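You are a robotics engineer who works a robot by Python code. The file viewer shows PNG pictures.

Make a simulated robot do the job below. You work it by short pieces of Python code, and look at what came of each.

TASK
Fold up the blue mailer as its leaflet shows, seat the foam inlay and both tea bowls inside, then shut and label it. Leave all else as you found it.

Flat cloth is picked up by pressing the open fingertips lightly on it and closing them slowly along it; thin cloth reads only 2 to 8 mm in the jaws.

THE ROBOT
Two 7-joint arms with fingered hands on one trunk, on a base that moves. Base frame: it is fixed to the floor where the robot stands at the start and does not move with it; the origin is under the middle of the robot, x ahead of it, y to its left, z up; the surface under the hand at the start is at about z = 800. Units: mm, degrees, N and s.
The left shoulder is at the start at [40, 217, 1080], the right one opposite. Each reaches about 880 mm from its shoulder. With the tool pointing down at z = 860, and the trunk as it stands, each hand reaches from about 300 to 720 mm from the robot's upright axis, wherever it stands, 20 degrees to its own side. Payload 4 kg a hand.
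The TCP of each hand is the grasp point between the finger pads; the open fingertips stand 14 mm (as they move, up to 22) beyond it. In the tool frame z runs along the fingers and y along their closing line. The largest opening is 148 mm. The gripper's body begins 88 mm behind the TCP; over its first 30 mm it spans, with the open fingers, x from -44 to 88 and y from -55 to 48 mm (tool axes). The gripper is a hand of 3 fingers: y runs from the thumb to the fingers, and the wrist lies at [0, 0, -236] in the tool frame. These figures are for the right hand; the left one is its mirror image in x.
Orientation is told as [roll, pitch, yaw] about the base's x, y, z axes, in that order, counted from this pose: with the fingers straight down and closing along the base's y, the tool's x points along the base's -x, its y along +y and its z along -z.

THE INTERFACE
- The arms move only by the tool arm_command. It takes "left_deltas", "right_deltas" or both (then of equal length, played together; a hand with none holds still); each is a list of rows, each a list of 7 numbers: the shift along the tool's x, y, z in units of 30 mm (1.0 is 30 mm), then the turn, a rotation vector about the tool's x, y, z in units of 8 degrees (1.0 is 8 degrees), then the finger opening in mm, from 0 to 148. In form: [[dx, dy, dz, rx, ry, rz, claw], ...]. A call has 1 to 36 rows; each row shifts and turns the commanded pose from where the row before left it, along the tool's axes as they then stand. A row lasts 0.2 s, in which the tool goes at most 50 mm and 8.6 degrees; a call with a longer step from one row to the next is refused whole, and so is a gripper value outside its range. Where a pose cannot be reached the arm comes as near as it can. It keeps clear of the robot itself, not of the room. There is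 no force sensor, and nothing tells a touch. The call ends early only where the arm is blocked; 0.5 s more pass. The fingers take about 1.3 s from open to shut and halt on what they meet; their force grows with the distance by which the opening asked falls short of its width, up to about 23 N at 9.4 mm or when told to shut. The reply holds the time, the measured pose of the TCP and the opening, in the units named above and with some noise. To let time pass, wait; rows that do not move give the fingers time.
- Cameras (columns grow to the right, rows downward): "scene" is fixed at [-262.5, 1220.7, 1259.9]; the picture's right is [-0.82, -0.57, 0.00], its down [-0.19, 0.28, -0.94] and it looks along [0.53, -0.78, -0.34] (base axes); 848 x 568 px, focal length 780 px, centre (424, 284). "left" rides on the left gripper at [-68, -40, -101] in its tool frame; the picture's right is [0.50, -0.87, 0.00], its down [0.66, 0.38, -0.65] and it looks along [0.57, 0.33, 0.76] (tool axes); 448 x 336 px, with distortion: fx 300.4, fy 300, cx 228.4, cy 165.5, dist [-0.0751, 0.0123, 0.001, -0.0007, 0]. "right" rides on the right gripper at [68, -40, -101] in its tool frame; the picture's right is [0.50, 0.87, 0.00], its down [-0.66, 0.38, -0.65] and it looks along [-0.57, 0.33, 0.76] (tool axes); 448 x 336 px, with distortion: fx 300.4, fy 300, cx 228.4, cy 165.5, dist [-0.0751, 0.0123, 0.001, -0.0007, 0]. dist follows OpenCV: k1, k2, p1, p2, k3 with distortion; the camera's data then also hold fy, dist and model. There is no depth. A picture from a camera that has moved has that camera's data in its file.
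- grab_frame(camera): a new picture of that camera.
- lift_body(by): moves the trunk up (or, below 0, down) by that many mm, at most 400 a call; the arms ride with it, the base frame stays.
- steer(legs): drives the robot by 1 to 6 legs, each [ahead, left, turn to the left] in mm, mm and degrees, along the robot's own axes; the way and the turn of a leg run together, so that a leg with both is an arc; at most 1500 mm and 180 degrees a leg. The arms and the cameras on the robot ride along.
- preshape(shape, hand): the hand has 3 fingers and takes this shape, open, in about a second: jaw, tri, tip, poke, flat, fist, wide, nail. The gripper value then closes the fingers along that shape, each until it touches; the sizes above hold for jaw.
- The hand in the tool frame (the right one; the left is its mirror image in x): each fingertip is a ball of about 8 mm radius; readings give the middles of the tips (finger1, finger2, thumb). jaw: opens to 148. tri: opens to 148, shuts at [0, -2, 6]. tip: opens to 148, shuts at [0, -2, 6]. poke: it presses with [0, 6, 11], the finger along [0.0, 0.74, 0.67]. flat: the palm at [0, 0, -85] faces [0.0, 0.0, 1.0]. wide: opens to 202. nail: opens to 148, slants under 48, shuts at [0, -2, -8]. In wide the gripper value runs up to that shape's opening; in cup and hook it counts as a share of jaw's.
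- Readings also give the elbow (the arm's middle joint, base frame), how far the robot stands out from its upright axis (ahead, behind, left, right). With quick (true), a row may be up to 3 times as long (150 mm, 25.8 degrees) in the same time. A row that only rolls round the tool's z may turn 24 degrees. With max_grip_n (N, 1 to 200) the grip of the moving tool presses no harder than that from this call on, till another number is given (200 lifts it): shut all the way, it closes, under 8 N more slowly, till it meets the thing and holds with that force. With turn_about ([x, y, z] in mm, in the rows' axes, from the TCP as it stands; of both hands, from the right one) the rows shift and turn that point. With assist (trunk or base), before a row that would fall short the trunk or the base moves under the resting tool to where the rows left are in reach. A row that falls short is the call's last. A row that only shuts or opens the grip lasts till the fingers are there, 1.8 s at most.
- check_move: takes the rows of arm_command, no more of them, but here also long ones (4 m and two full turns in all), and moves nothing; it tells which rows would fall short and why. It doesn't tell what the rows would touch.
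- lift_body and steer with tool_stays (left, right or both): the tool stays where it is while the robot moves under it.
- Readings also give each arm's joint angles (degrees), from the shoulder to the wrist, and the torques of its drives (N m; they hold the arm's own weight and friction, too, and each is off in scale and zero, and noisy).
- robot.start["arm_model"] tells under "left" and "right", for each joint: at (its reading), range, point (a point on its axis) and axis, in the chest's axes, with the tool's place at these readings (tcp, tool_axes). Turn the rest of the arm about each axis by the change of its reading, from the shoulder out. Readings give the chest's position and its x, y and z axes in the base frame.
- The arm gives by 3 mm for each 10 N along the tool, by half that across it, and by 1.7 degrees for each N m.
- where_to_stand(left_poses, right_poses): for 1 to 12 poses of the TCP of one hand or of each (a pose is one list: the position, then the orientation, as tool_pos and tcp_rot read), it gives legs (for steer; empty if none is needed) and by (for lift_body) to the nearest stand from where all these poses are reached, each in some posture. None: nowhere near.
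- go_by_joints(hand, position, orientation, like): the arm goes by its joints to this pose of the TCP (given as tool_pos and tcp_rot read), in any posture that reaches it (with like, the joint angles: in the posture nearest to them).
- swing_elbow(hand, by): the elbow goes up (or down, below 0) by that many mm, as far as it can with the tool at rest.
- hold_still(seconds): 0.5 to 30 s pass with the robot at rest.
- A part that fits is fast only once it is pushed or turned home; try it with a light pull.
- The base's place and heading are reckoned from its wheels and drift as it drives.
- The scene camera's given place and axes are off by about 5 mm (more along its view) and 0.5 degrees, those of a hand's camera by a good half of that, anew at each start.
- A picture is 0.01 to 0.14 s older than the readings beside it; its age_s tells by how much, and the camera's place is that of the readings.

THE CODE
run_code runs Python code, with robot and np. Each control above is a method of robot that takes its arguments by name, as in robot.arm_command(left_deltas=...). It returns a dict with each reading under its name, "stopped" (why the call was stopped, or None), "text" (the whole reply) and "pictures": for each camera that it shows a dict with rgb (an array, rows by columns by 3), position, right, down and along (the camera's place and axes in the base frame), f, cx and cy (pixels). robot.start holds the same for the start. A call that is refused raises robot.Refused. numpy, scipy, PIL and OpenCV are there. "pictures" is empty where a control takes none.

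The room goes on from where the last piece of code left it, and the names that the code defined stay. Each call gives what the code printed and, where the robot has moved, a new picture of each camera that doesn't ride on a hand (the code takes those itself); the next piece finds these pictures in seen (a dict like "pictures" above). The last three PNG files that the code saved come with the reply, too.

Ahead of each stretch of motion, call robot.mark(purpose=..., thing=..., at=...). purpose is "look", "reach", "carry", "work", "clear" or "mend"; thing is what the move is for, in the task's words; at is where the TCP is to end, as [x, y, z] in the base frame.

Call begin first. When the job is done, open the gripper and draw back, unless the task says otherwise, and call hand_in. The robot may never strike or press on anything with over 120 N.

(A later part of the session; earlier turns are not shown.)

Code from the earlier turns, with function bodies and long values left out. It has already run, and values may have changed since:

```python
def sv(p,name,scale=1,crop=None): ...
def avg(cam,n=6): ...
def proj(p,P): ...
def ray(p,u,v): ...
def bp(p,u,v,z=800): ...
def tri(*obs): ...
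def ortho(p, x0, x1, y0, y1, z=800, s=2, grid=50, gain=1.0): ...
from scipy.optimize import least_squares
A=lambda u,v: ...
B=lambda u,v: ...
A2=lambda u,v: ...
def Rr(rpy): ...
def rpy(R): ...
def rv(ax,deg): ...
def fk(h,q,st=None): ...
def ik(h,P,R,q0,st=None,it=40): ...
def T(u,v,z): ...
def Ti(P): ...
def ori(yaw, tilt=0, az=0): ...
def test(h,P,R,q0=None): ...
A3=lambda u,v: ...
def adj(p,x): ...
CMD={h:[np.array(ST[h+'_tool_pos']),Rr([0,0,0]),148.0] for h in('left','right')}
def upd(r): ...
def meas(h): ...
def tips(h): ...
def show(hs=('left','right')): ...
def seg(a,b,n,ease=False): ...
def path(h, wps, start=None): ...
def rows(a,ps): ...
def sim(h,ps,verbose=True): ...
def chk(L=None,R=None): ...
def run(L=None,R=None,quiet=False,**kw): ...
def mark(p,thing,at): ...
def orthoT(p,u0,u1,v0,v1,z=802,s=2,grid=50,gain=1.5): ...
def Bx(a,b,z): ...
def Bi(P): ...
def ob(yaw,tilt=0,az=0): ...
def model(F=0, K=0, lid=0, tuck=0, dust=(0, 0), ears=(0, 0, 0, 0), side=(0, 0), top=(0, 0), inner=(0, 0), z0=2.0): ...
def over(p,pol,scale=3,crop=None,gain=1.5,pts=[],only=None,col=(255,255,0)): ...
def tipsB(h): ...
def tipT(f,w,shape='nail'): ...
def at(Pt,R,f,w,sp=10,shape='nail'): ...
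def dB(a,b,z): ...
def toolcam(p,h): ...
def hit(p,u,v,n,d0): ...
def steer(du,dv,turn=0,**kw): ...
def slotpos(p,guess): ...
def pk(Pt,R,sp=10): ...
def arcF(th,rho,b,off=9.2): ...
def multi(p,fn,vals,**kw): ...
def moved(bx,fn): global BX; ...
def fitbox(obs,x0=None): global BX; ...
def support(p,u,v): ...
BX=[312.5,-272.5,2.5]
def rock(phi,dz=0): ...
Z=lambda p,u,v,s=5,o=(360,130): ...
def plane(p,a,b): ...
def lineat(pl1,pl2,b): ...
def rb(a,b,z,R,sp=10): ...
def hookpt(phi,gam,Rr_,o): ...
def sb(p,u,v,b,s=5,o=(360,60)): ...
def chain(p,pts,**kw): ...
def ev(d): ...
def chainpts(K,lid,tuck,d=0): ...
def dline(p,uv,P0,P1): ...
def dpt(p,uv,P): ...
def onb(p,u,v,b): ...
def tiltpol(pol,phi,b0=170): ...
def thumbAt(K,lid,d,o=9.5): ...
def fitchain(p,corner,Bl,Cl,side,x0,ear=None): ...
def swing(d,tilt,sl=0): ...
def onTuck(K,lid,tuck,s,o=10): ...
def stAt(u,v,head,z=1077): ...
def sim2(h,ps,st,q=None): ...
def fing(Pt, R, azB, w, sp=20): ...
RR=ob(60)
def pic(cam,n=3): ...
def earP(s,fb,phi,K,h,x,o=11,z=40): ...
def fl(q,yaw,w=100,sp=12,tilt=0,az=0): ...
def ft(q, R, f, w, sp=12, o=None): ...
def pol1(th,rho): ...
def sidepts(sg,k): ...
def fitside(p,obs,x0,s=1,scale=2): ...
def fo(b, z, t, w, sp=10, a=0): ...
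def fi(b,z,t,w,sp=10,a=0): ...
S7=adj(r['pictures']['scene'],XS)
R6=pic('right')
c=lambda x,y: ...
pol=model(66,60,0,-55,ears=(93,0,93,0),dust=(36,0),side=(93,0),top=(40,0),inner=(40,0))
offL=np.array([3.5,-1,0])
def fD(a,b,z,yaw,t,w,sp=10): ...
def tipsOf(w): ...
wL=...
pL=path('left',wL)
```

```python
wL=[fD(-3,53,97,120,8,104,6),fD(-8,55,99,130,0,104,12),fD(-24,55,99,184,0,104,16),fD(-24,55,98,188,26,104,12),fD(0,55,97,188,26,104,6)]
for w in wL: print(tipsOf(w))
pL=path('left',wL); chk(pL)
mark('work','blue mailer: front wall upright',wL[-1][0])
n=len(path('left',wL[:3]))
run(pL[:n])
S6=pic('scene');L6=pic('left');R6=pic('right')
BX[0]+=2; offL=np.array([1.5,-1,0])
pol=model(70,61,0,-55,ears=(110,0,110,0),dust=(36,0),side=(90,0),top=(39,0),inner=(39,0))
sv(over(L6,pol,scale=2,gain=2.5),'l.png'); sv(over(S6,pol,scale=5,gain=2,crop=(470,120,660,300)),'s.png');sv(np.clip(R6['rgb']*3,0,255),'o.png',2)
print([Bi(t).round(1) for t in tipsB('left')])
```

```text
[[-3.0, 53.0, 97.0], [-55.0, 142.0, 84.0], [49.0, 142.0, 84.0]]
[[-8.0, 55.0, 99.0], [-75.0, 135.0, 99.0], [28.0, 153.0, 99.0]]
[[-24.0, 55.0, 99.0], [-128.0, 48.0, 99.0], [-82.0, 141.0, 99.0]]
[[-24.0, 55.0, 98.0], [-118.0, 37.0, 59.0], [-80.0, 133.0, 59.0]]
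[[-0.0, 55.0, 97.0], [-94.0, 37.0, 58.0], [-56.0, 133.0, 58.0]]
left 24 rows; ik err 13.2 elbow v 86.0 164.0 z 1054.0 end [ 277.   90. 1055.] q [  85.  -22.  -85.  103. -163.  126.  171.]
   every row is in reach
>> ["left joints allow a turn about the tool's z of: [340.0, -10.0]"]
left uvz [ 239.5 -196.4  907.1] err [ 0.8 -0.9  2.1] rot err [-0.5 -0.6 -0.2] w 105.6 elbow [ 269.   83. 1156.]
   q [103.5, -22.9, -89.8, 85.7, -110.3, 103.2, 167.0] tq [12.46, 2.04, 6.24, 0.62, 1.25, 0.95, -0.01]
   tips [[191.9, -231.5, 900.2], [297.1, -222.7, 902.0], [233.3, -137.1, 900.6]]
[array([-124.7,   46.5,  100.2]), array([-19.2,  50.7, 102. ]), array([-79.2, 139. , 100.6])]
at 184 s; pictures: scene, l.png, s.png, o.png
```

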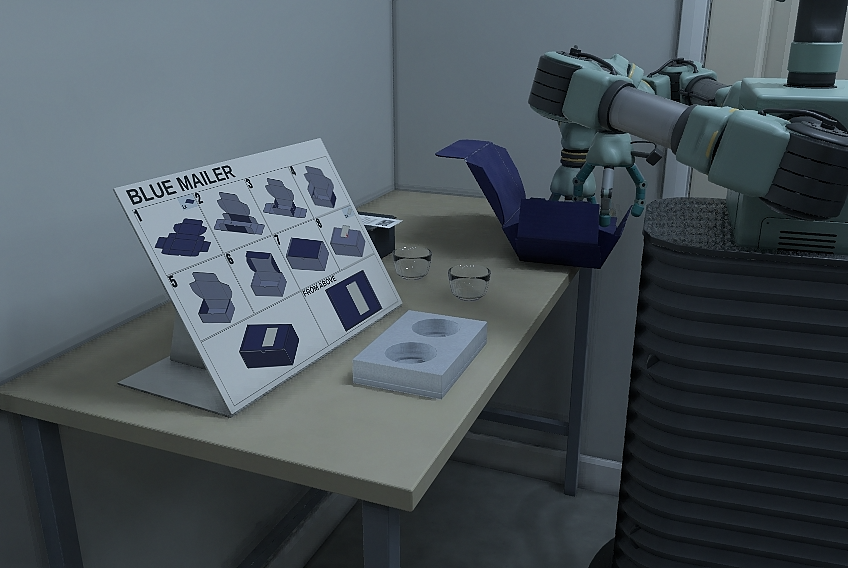

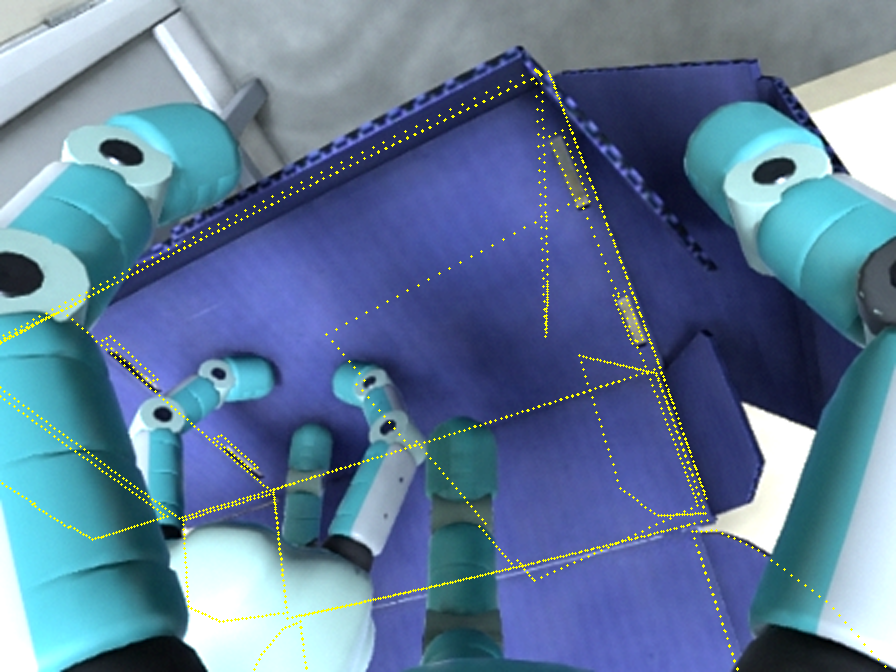

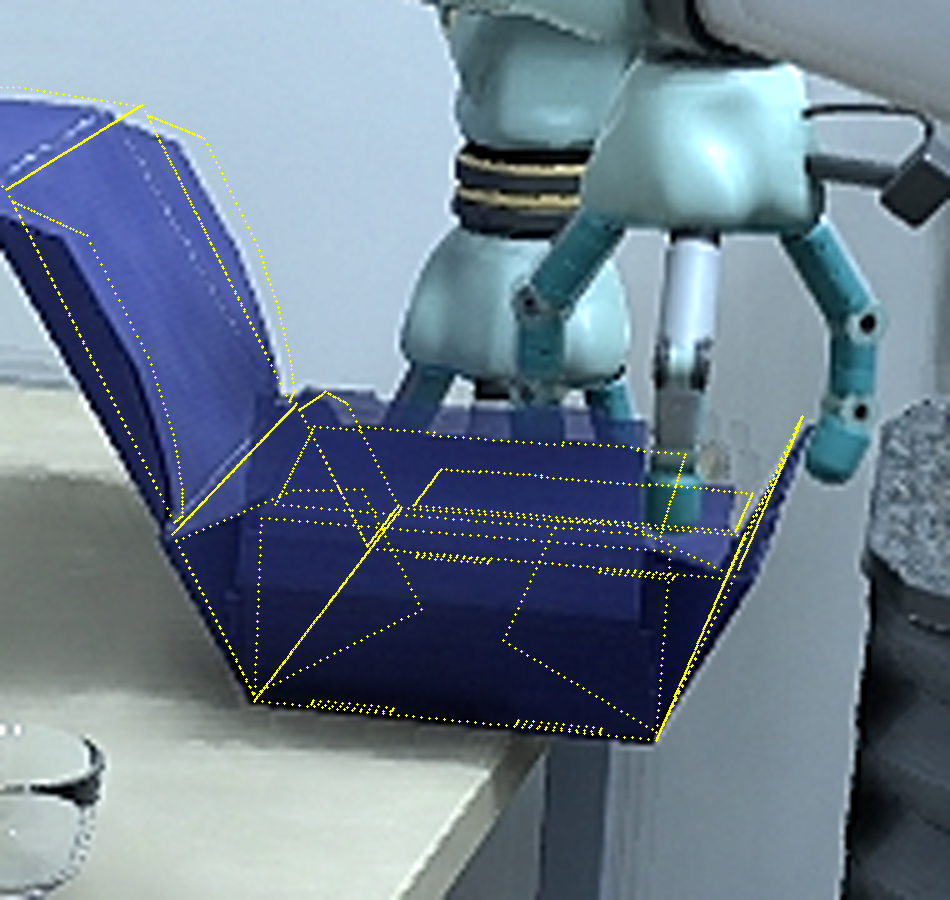

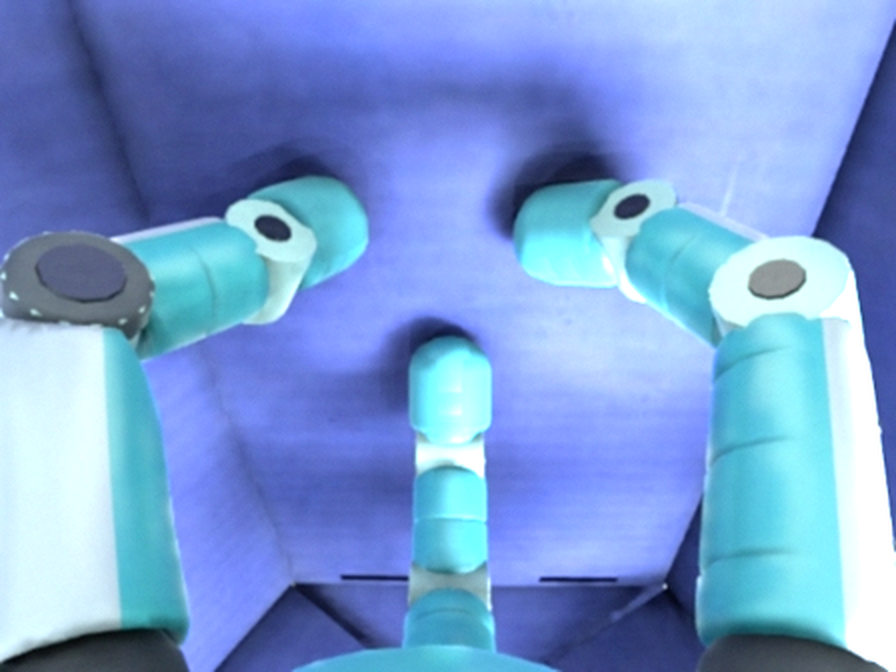

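```python
wL=[fD(-30,75,150,172,2,90,28),fD(-50,150,165,156,10,70,28),fD(-58,200,150,150,22,64,25),fD(-58,195,114,150,30,64,16)]
for w in wL: print(tipsOf(w))
pL=path('left',wL); chk(pL)
mark('mend','blue mailer: left inner wall',wL[-1][0])
run(pL)
S6=pic('scene');L6=pic('left')
pol=model(68,58,0,-55,ears=(70,0,70,0),dust=(36,0),side=(47,0),top=(19,0),inner=(19,0))
sv(over(L6,pol,scale=3,gain=2.5),'l.png'); sv(over(S6,pol,scale=4,gain=2,crop=(420,110,660,300)),'s.png')
print([Bi(t).round(1) for t in tipsB('left')])
```

```text
[[-30.0, 75.0, 150.0], [-121.0, 88.0, 147.0], [-64.0, 160.0, 147.0]]
[[-50.0, 150.0, 165.0], [-117.0, 180.0, 154.0], [-57.0, 223.0, 154.0]]
[[-58.0, 200.0, 150.0], [-116.0, 231.0, 128.0], [-56.0, 265.0, 128.0]]
[[-58.0, 195.0, 114.0], [-114.0, 223.0, 84.0], [-54.0, 257.0, 84.0]]
left 12 rows; ik err 0.0 elbow v 92.0 301.0 z 1123.0 end [ 291.  301. 1123.] q [  96.   12.  -91.  139. -139.   87.  164.]
   every row is in reach
>> ["left joints allow a turn about the tool's z of: [360.0, -40.0]"]
left uvz [231.9 -51.4 899.2] err [-1.5 -2.   0. ] rot err [-0.2  0.   0. ] w 62.7 elbow [ 294.  296. 1113.]
   q [95.0, 11.0, -89.3, 140.1, -140.5, 90.5, 163.7] tq [14.59, 0.7, 7.27, 0.1, -0.17, -0.38, -0.15]
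   tips [[194.8, -58.1, 885.2], [251.3, -82.4, 914.7], [253.6, -20.1, 883.9]]
[array([-114.2,  219.6,   85.2]), array([-58.8, 192.8, 114.7]), array([-53.8, 254.9,  83.9])]
at 187 s; pictures: scene, l.png, s.png
```

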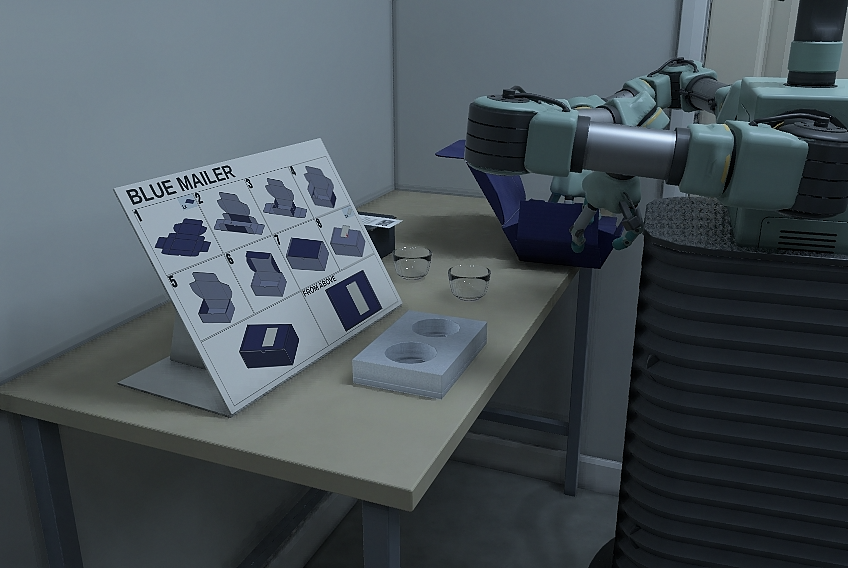

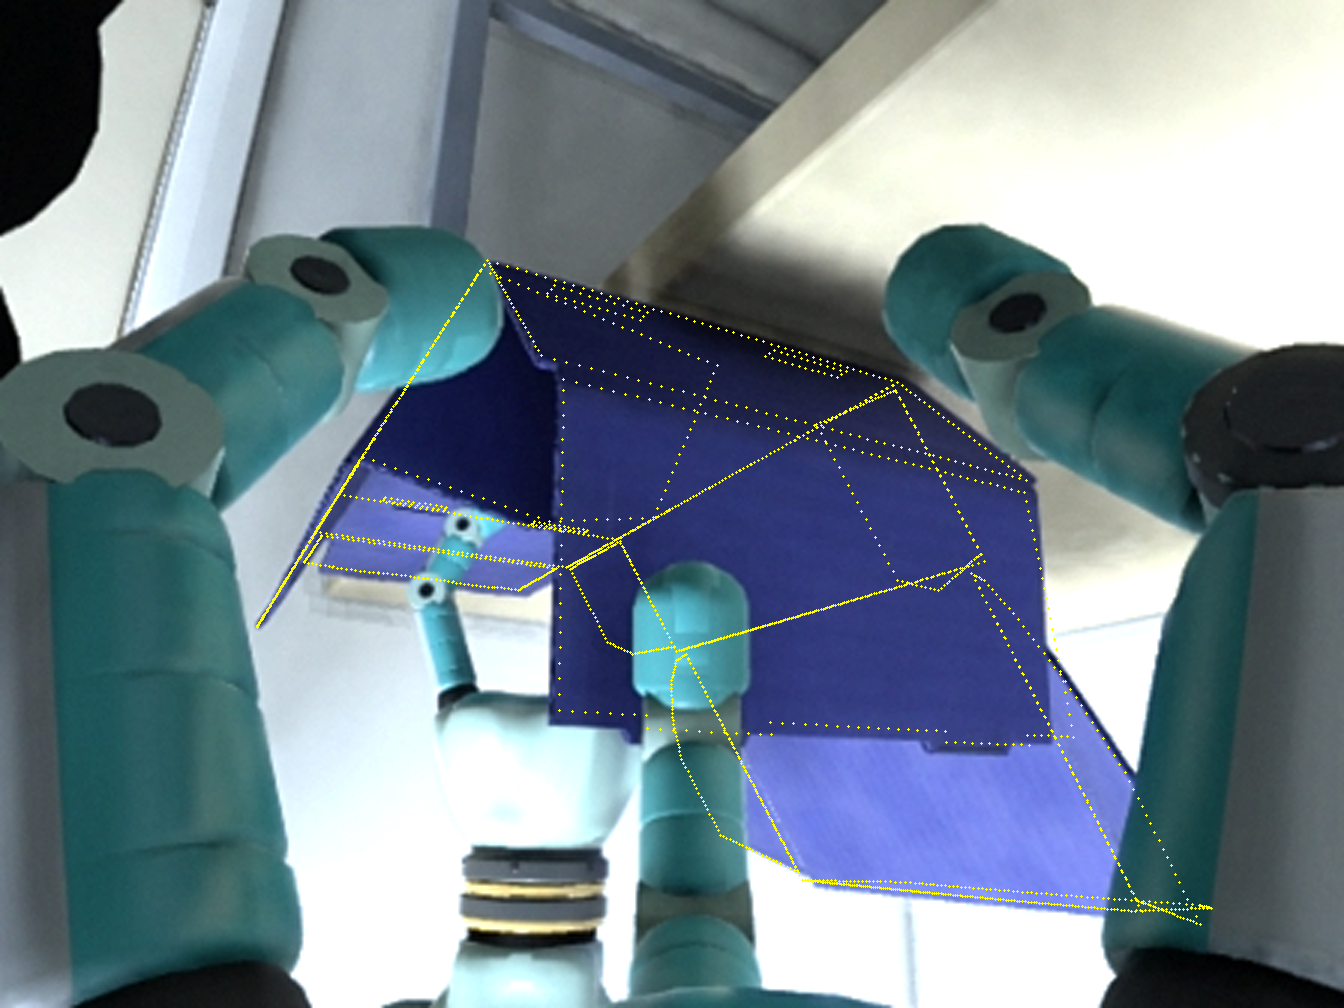

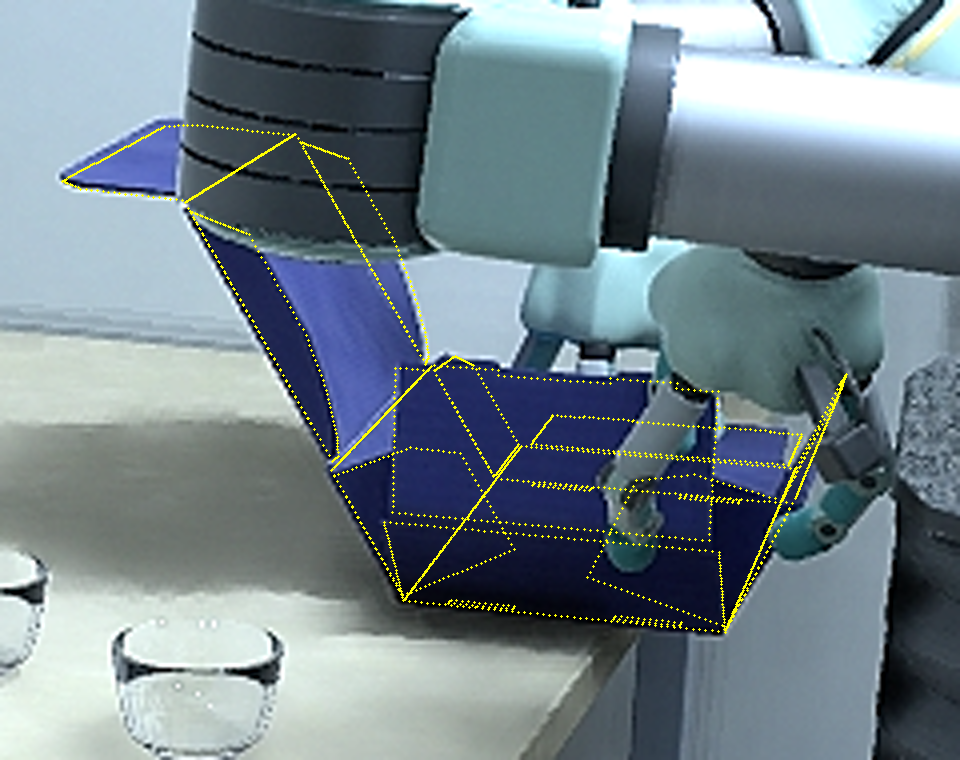

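```python
wL=[fD(-58,180,112,150,30,64,12),fD(-58,143,124,150,30,64,16),fD(-59,100,122,150,30,64,14),fD(-60,77,109,150,31,64,10),fD(-60,71,97,150,32,64,8),fD(-36,70,96,150,32,64,7)]
for w in wL: print(tipsOf(w))
pL=path('left',wL); chk(pL)
if robot.check_move(left_deltas=rows(CMD['left'],pL))['text'].startswith('every'):
    mark('work','blue mailer: left inner wall',wL[-1][0])
    run(pL)
    S6=pic('scene');L6=pic('left');R6=pic('right')
    pol=model(85,58,0,-55,ears=(90,0,110,0),dust=(36,0),side=(92,0),top=(39,0),inner=(39,0))
    sv(over(L6,pol,scale=3,gain=2.5),'l.png'); sv(over(S6,pol,scale=4,gain=2,crop=(420,110,660,300)),'s.png');sv(np.clip(R6['rgb']*3,0,255),'o.png',2)
    print([Bi(t).round(1) for t in tipsB('left')])
```

```text
[[-58.0, 180.0, 112.0], [-114.0, 208.0, 82.0], [-54.0, 242.0, 82.0]]
[[-58.0, 143.0, 124.0], [-114.0, 171.0, 94.0], [-54.0, 205.0, 94.0]]
[[-59.0, 100.0, 122.0], [-115.0, 128.0, 92.0], [-55.0, 162.0, 92.0]]
[[-60.0, 77.0, 109.0], [-116.0, 104.0, 78.0], [-56.0, 139.0, 78.0]]
[[-60.0, 71.0, 97.0], [-115.0, 98.0, 65.0], [-55.0, 132.0, 65.0]]
[[-36.0, 70.0, 96.0], [-91.0, 97.0, 64.0], [-31.0, 131.0, 64.0]]
left 18 rows; ik err 0.2 elbow v 179.0 294.0 z 1095.0 end [ 299.  190. 1095.] q [  92.   -6.  -92.  118. -143.   86.  161.]
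   every row is in reach
>> ["left joints allow a turn about the tool's z of: [170.0, -30.0]"]
left uvz [ 254.8 -175.3  884.5] err [-6.3 -1.5  4.6] rot err [-0.8  0.  -0.6] w 64.5 elbow [ 301.  188. 1096.]
   q [92.6, -6.0, -91.5, 119.7, -143.5, 86.4, 162.6] tq [14.48, 4.95, 4.38, -3.12, -0.74, 0.77, 0.02]
   tips [[212.5, -182.9, 866.1], [272.6, -205.9, 900.1], [277.2, -145.0, 868.4]]
[array([-102. ,   94.1,   66.1]), array([-43. ,  68.5, 100.1]), array([-35.7, 129.2,  68.4])]
at 194 s; pictures: scene, l.png, s.png, o.png
```

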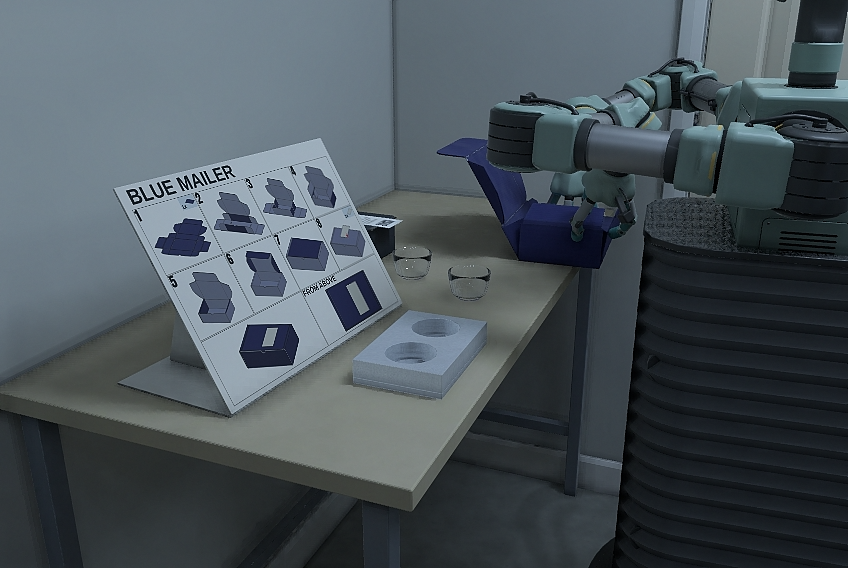

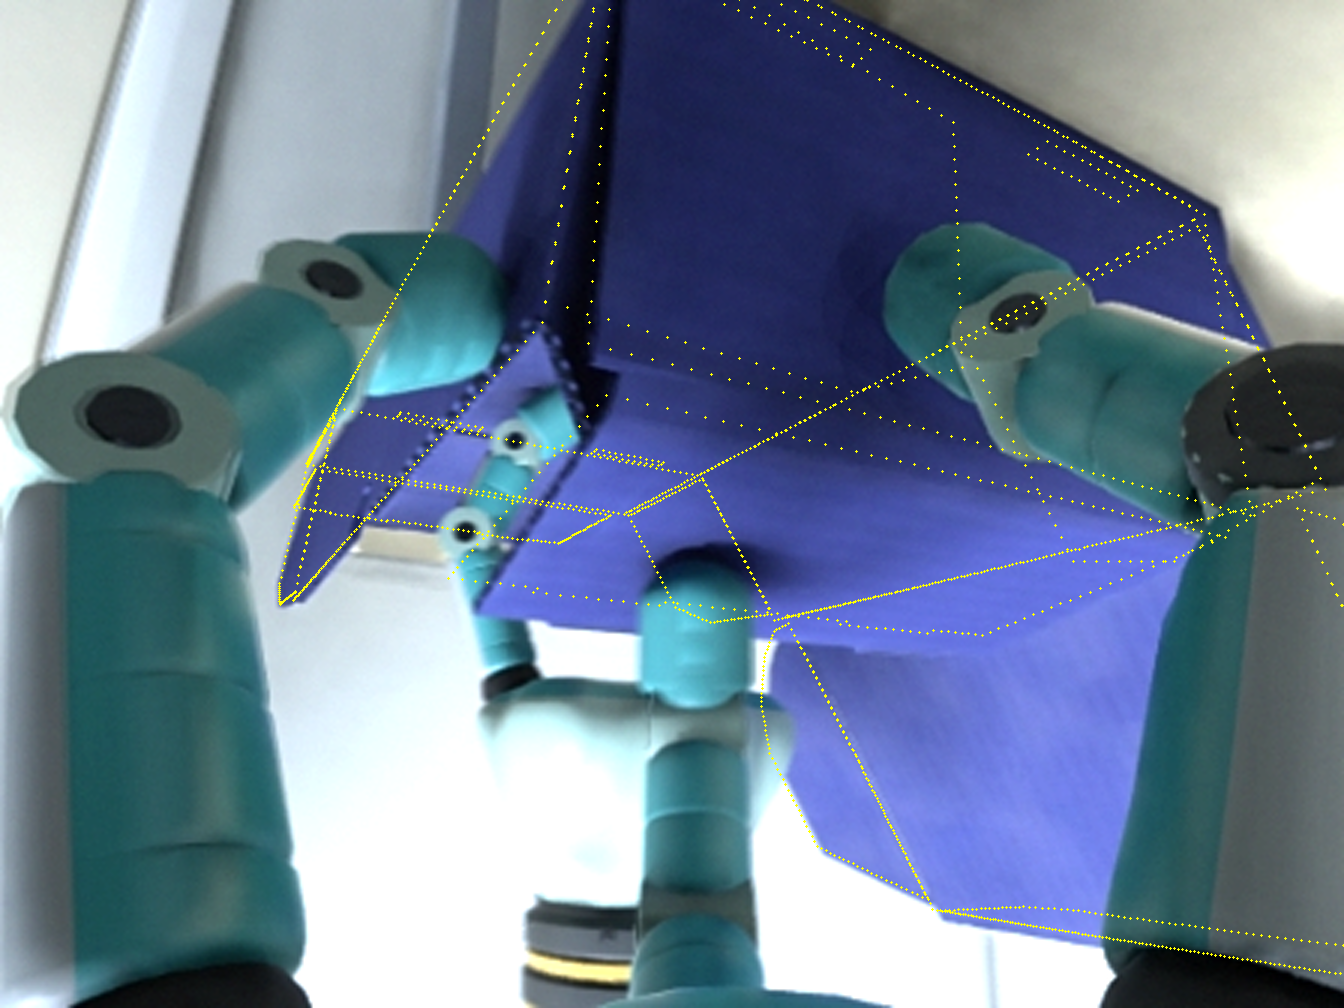

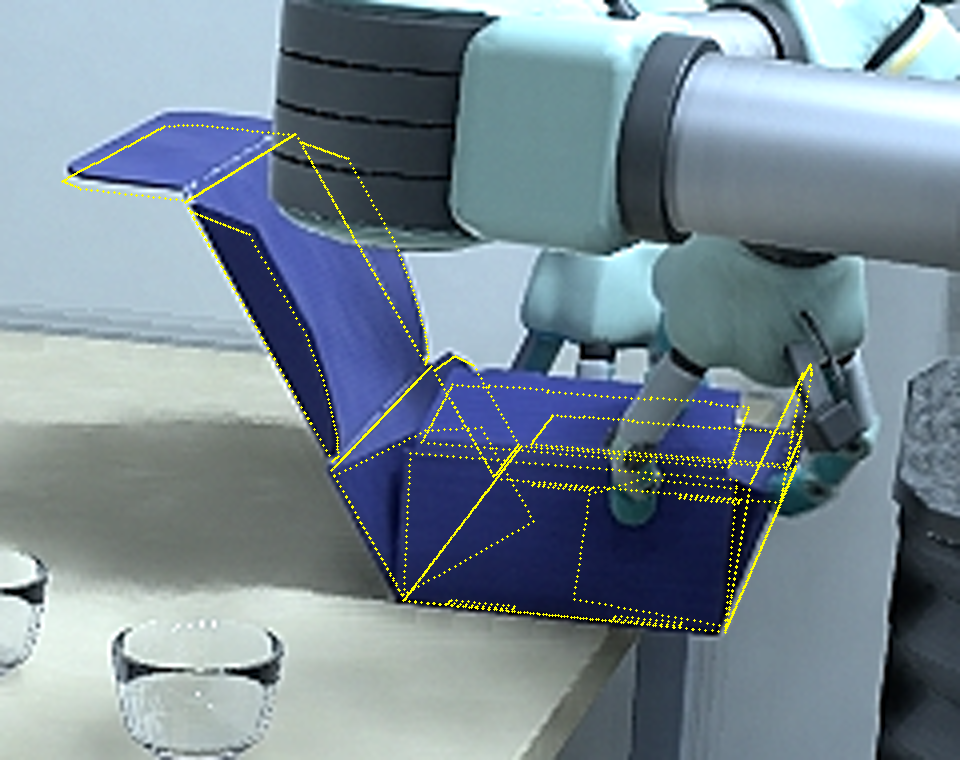

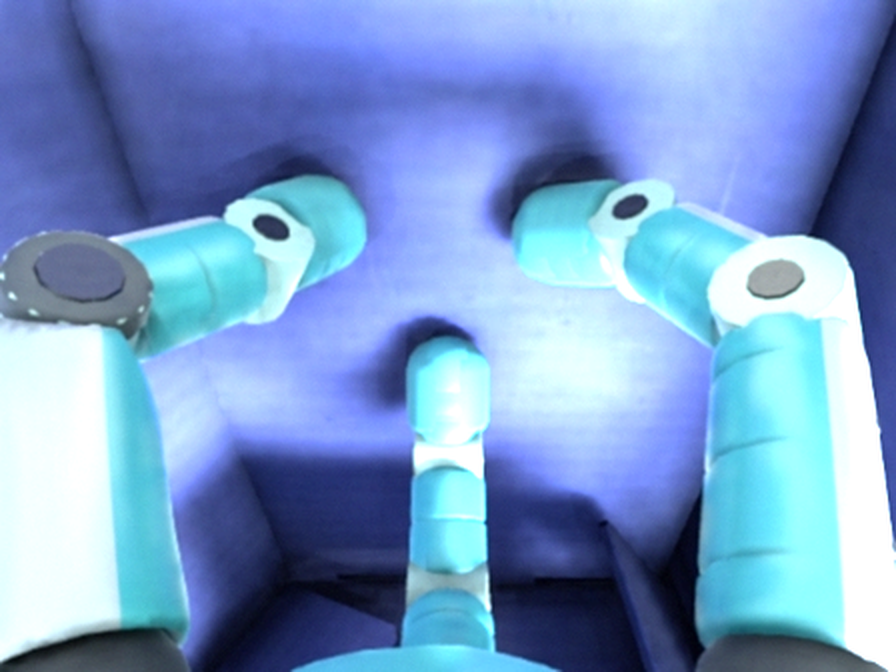

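```python
wL=[fD(-48,72,100,150,32,64,8),fD(-49,85,101,150,32,64,6)]
mark('mend','blue mailer: left inner wall',wL[-1][0])
run(path('left',wL))
def look(pol,l=3):
    global S6,L6,R6
    S6=pic('scene');L6=pic('left');R6=pic('right')
    sv(over(L6,pol,scale=l,gain=2.5),'l.png'); sv(over(S6,pol,scale=4,gain=2,crop=(420,110,660,300)),'s.png');sv(np.clip(R6['rgb']*3,0,255),'o.png',2)
    print([Bi(t).round(1) for t in tipsB('left')],[Bi(t).round(1) for t in tipsB('right')])
look(model(77,58,0,-55,ears=(90,0,90,0),dust=(36,0),side=(87,0),top=(37,0),inner=(37,0)))
```

```text
>> ["left joints allow a turn about the tool's z of: [170.0, -30.0]"]
left uvz [ 246.2 -159.1  885.6] err [-1.2  0.3  0.7] rot err [-0.3 -0.1  0.1] w 62.9 elbow [ 303.  194. 1102.]
   q [93.8, -5.0, -91.7, 123.5, -144.3, 88.1, 165.3] tq [14.29, 1.36, 6.57, 0.74, 0.29, -0.02, -0.15]
   tips [[210.4, -166.0, 870.1], [265.1, -191.6, 902.6], [268.2, -128.3, 869.8]]
[array([-103.4,  111.1,   70.1]), array([-49.8,  83.1, 102.6]), array([-43.9, 146.3,  69.8])] [array([ -9.7, -56.7,  11.1]), array([ 11.3, -19. ,  11.4]), array([ 35.6, -58.6,  10.8])]
at 195 s; pictures: scene, l.png, s.png, o.png
```

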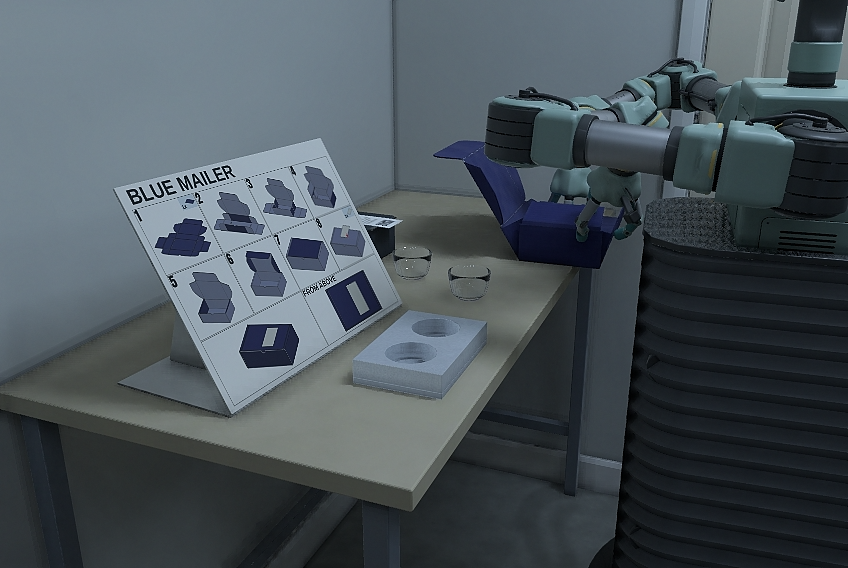

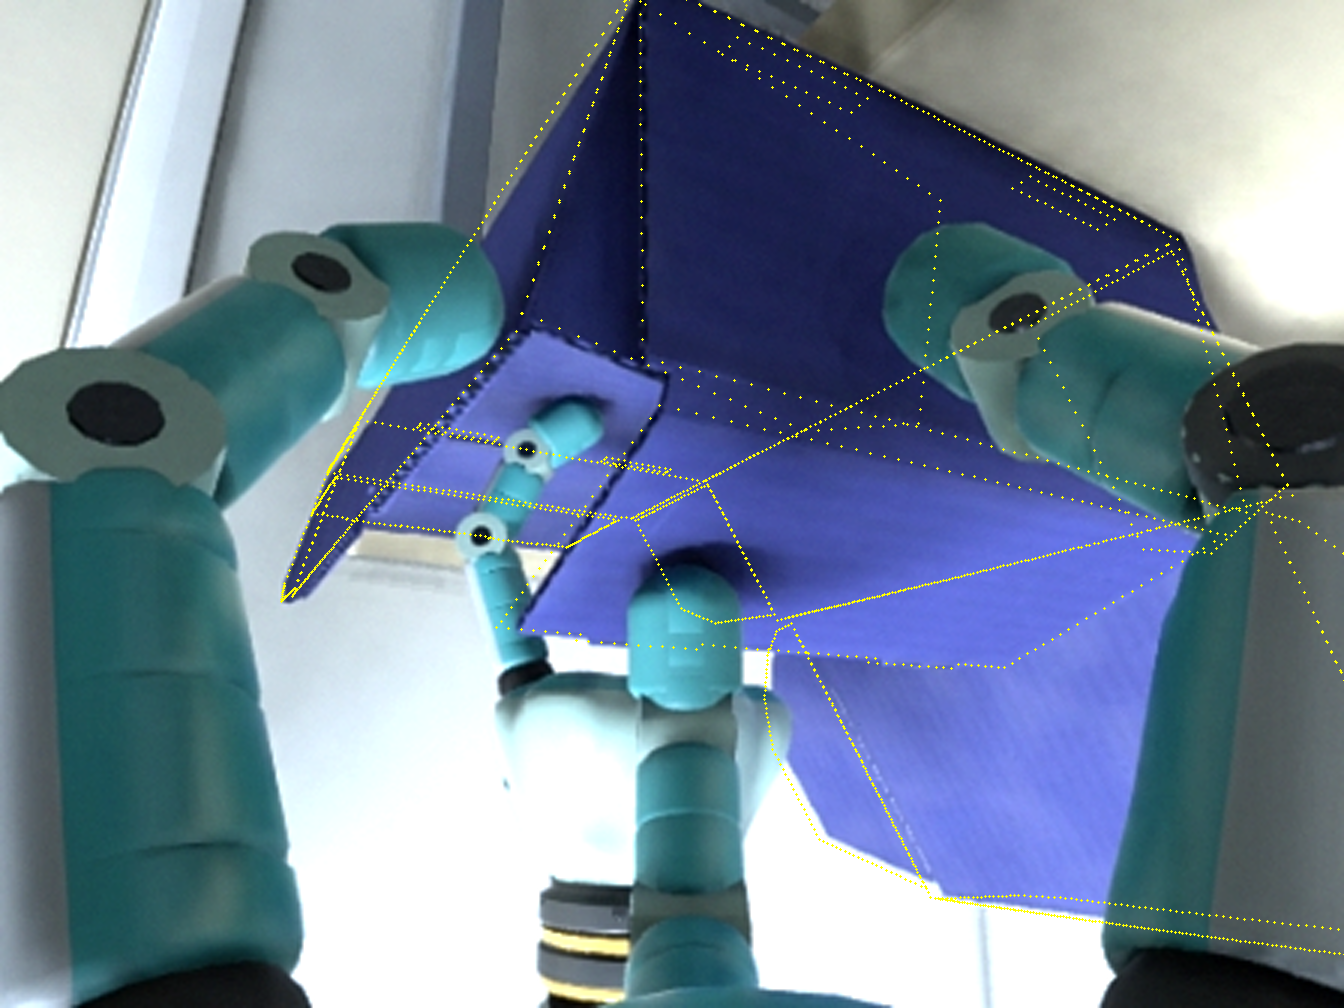

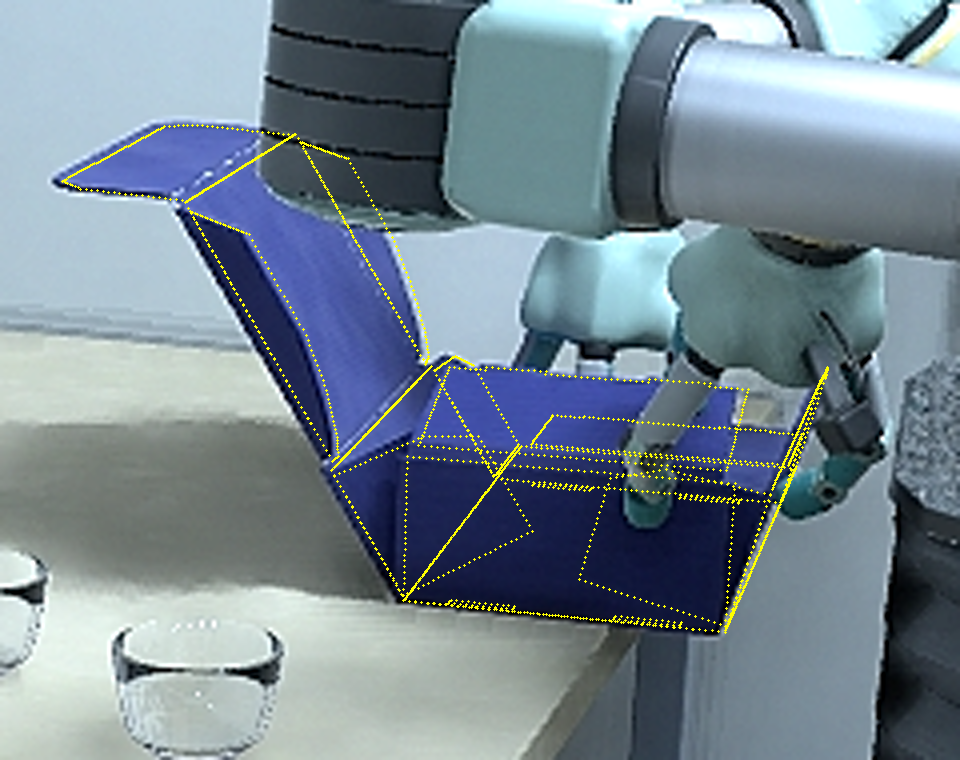

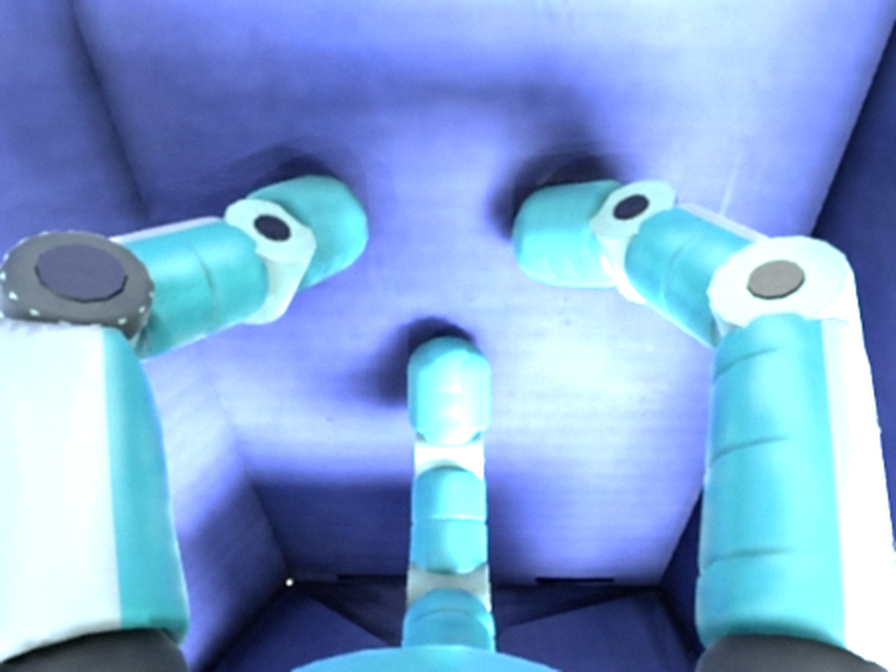

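```python
wL=[fD(-46,84,100,160,33,64,6),fD(-34,84,99,160,33,64,5)]
for w in wL: print(tipsOf(w))
pL=path('left',wL); chk(pL)
mark('work','blue mailer: front wall upright',wL[-1][0])
run(pL)
look(model(85,58,0,-55,ears=(90,0,90,0),dust=(36,0),side=(87,0),top=(38,0),inner=(38,0)))
```

```text
[[-46.0, 84.0, 100.0], [-105.0, 100.0, 67.0], [-52.0, 145.0, 67.0]]
[[-34.0, 84.0, 99.0], [-93.0, 100.0, 66.0], [-40.0, 145.0, 66.0]]
left 7 rows; ik err 0.2 elbow v 172.0 191.0 z 1081.0 end [ 299.  179. 1081.] q [  90.   -7.  -90.  121. -153.   99.  168.]
   every row is in reach
>> ["left joints allow a turn about the tool's z of: [160.0, -20.0]"]
left uvz [ 255.1 -163.4  883.4] err [-2.5  0.5  1.2] rot err [-0.3  0.2 -0.1] w 62.8 elbow [ 303.  178. 1090.]
   q [91.1, -7.7, -91.3, 122.2, -152.0, 97.3, 170.6] tq [14.05, 2.23, 6.92, 0.02, -0.31, -0.23, -0.11]
   tips [[220.2, -176.1, 867.6], [280.9, -189.3, 900.2], [271.7, -129.5, 867.2]]
[array([-94. , 100.6,  67.6]), array([-33.9,  84.8, 100.2]), array([-40.6, 144.9,  67.2])] [array([ -9.8, -56.7,  11.1]), array([ 11.2, -19. ,  11.4]), array([ 35.5, -58.6,  10.8])]
at 197 s; pictures: scene, l.png, s.png, o.png
```

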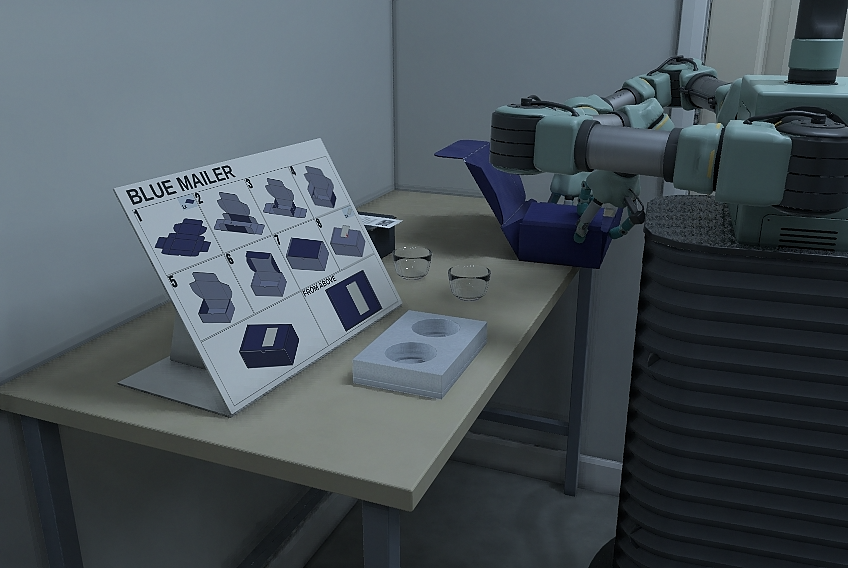

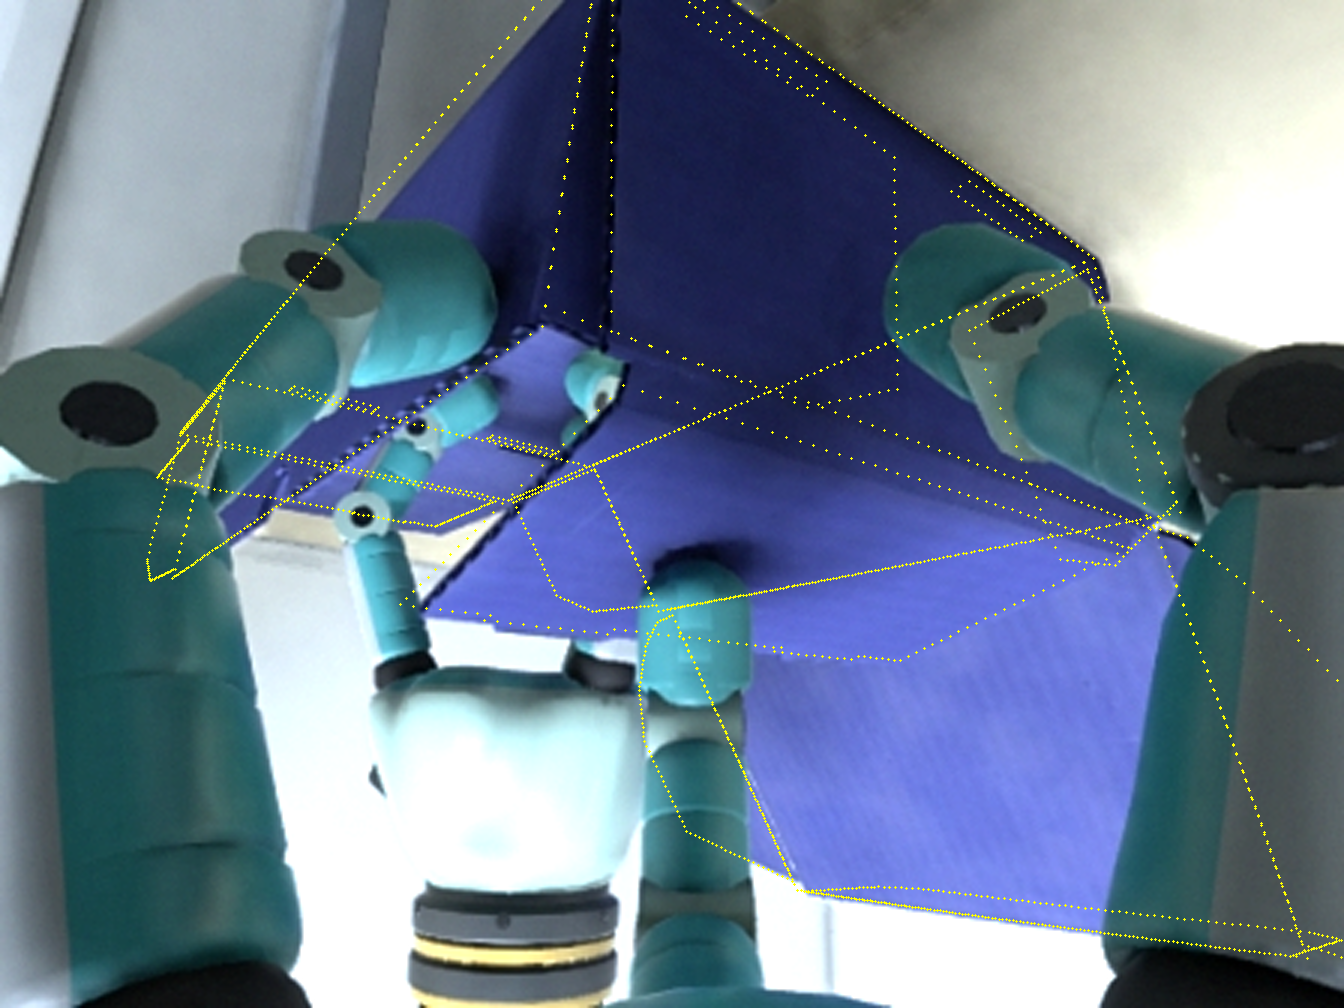

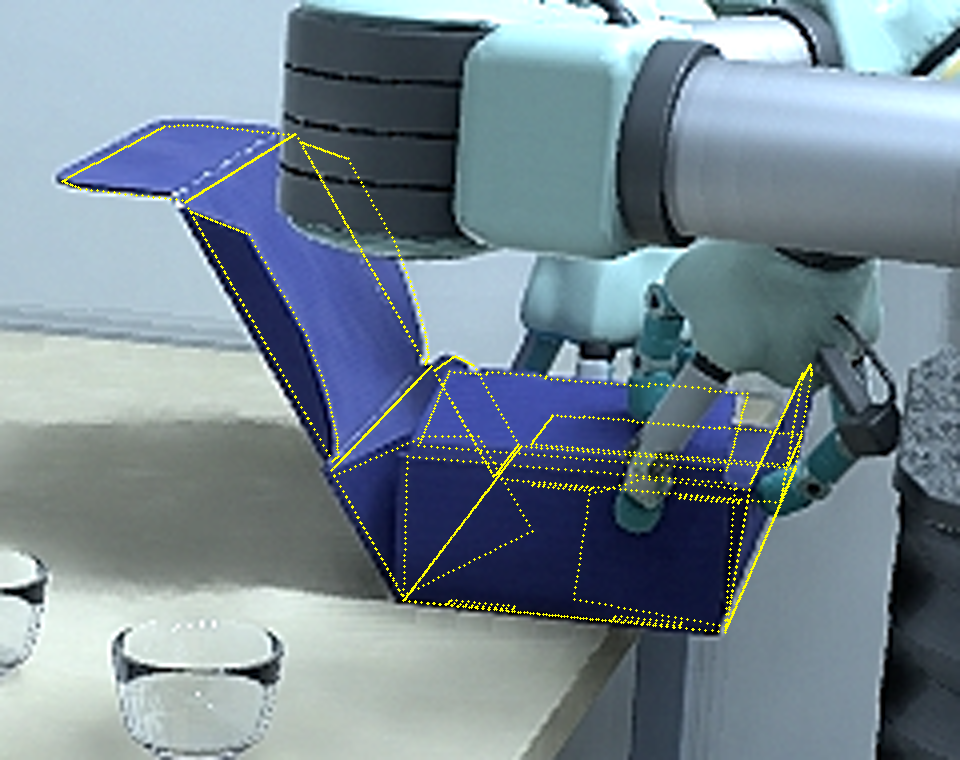

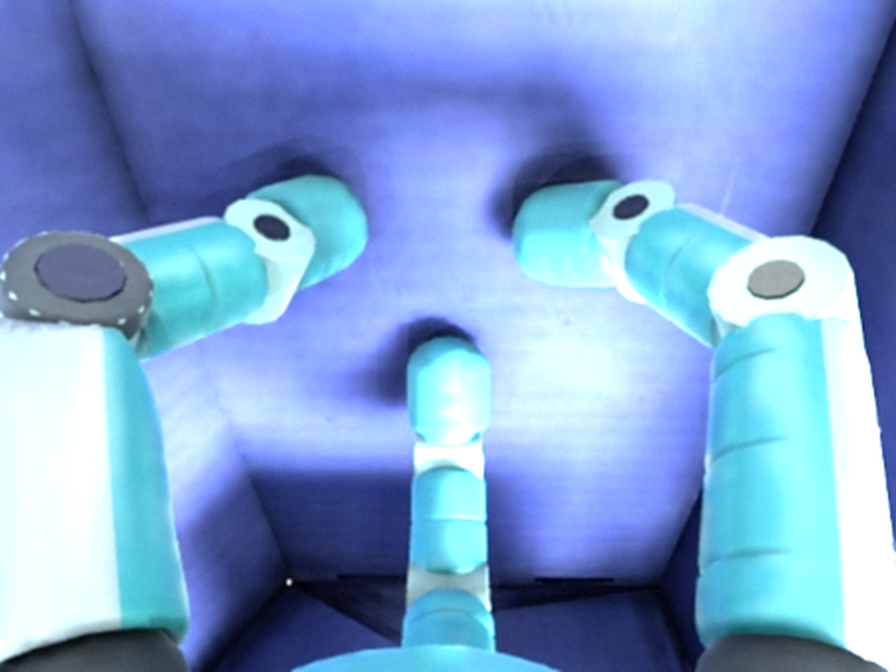

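```python
Rh=ob(90,25,0); Z3=np.zeros(3)
oldBX=list(BX); d=Bx(25,0,0)-Bx(0,0,0)
pL=[CMD['left']]*3+path('left',[(CMD['left'][0]+d,None,None,4)])
w0=[(Bx(12,-45,22),RR,50,9),(Bx(25,-45,130),ob(66),50,32)]
BX[0]+=25*np.cos(np.radians(BX[2])); BX[1]+=25*np.sin(np.radians(BX[2]))
wR=w0+[(Bx(60,-30,250),ob(80,12,0),60,36),(Bx(170,0,268),Rh,60,36),ft((282,15,228),Rh,270,60,30,o=Z3)]
pR=path('right',wR); chk(pL,pR)
mark('reach','blue mailer: back wall upright',wR[-1][0])
run(pL,pR)
pol=model(85,58,0,-55,ears=(90,0,90,0),dust=(36,0),side=(87,0),top=(38,0),inner=(38,0))
look(pol); sv(over(R6,pol,scale=2,gain=1.5),'o.png')
```

```text
left 10 rows; ik err 0.1 elbow v 179.0 191.0 z 1087.0 end [ 300.  191. 1087.] q [  90.   -6.  -91.  118. -150.   94.  166.]
   every row is in reach
right 19 rows; ik err 0.1 elbow v -526.0 -407.0 z 1113.0 end [ 259. -407. 1202.] q [ 116.   42. -107.   80. -113.   89.   13.]
   every row is in reach
>> ["left joints allow a turn about the tool's z of: [180.0, -20.0]", "right joints allow a turn about the tool's z of: [180.0, -190.0]"]
left uvz [ 283.3 -163.5  882.9] err [ 0.8 -0.8  0.7] rot err [-0.3  0.2 -0. ] w 62.3 elbow [ 300.  191. 1084.]
   q [90.9, -5.9, -90.3, 119.2, -150.2, 95.1, 166.8] tq [14.59, 1.2, 6.85, -0.02, -0.06, -0.26, -0.03]
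   tips [[248.4, -176.3, 867.1], [308.5, -190.5, 901.0], [299.8, -129.6, 866.7]]
right uvz [ 588.2 -246.  1017.2] err [ 0.6 -0.3 -0.2] rot err [ 0.1 -0.1 -0. ] w 61.5 elbow [ 257. -410. 1201.]
   q [116.7, 43.1, -106.9, 81.5, -113.9, 89.5, 14.2] tq [18.52, -4.48, 7.13, -0.74, -0.18, -0.07, -0.32]
   tips [[573.8, -279.7, 1003.7], [571.9, -213.8, 1003.6], [624.8, -244.1, 1027.4]]
[array([-90.8,  99.1,  67.1]), array([-31.4,  82.3, 101. ]), array([-37.5, 143.5,  66.7])] [array([229.7, -18.3, 203.7]), array([230.7,  47.6, 203.6]), array([282.3,  15. , 227.4])]
at 202 s; pictures: scene, l.png, s.png, o.png
```

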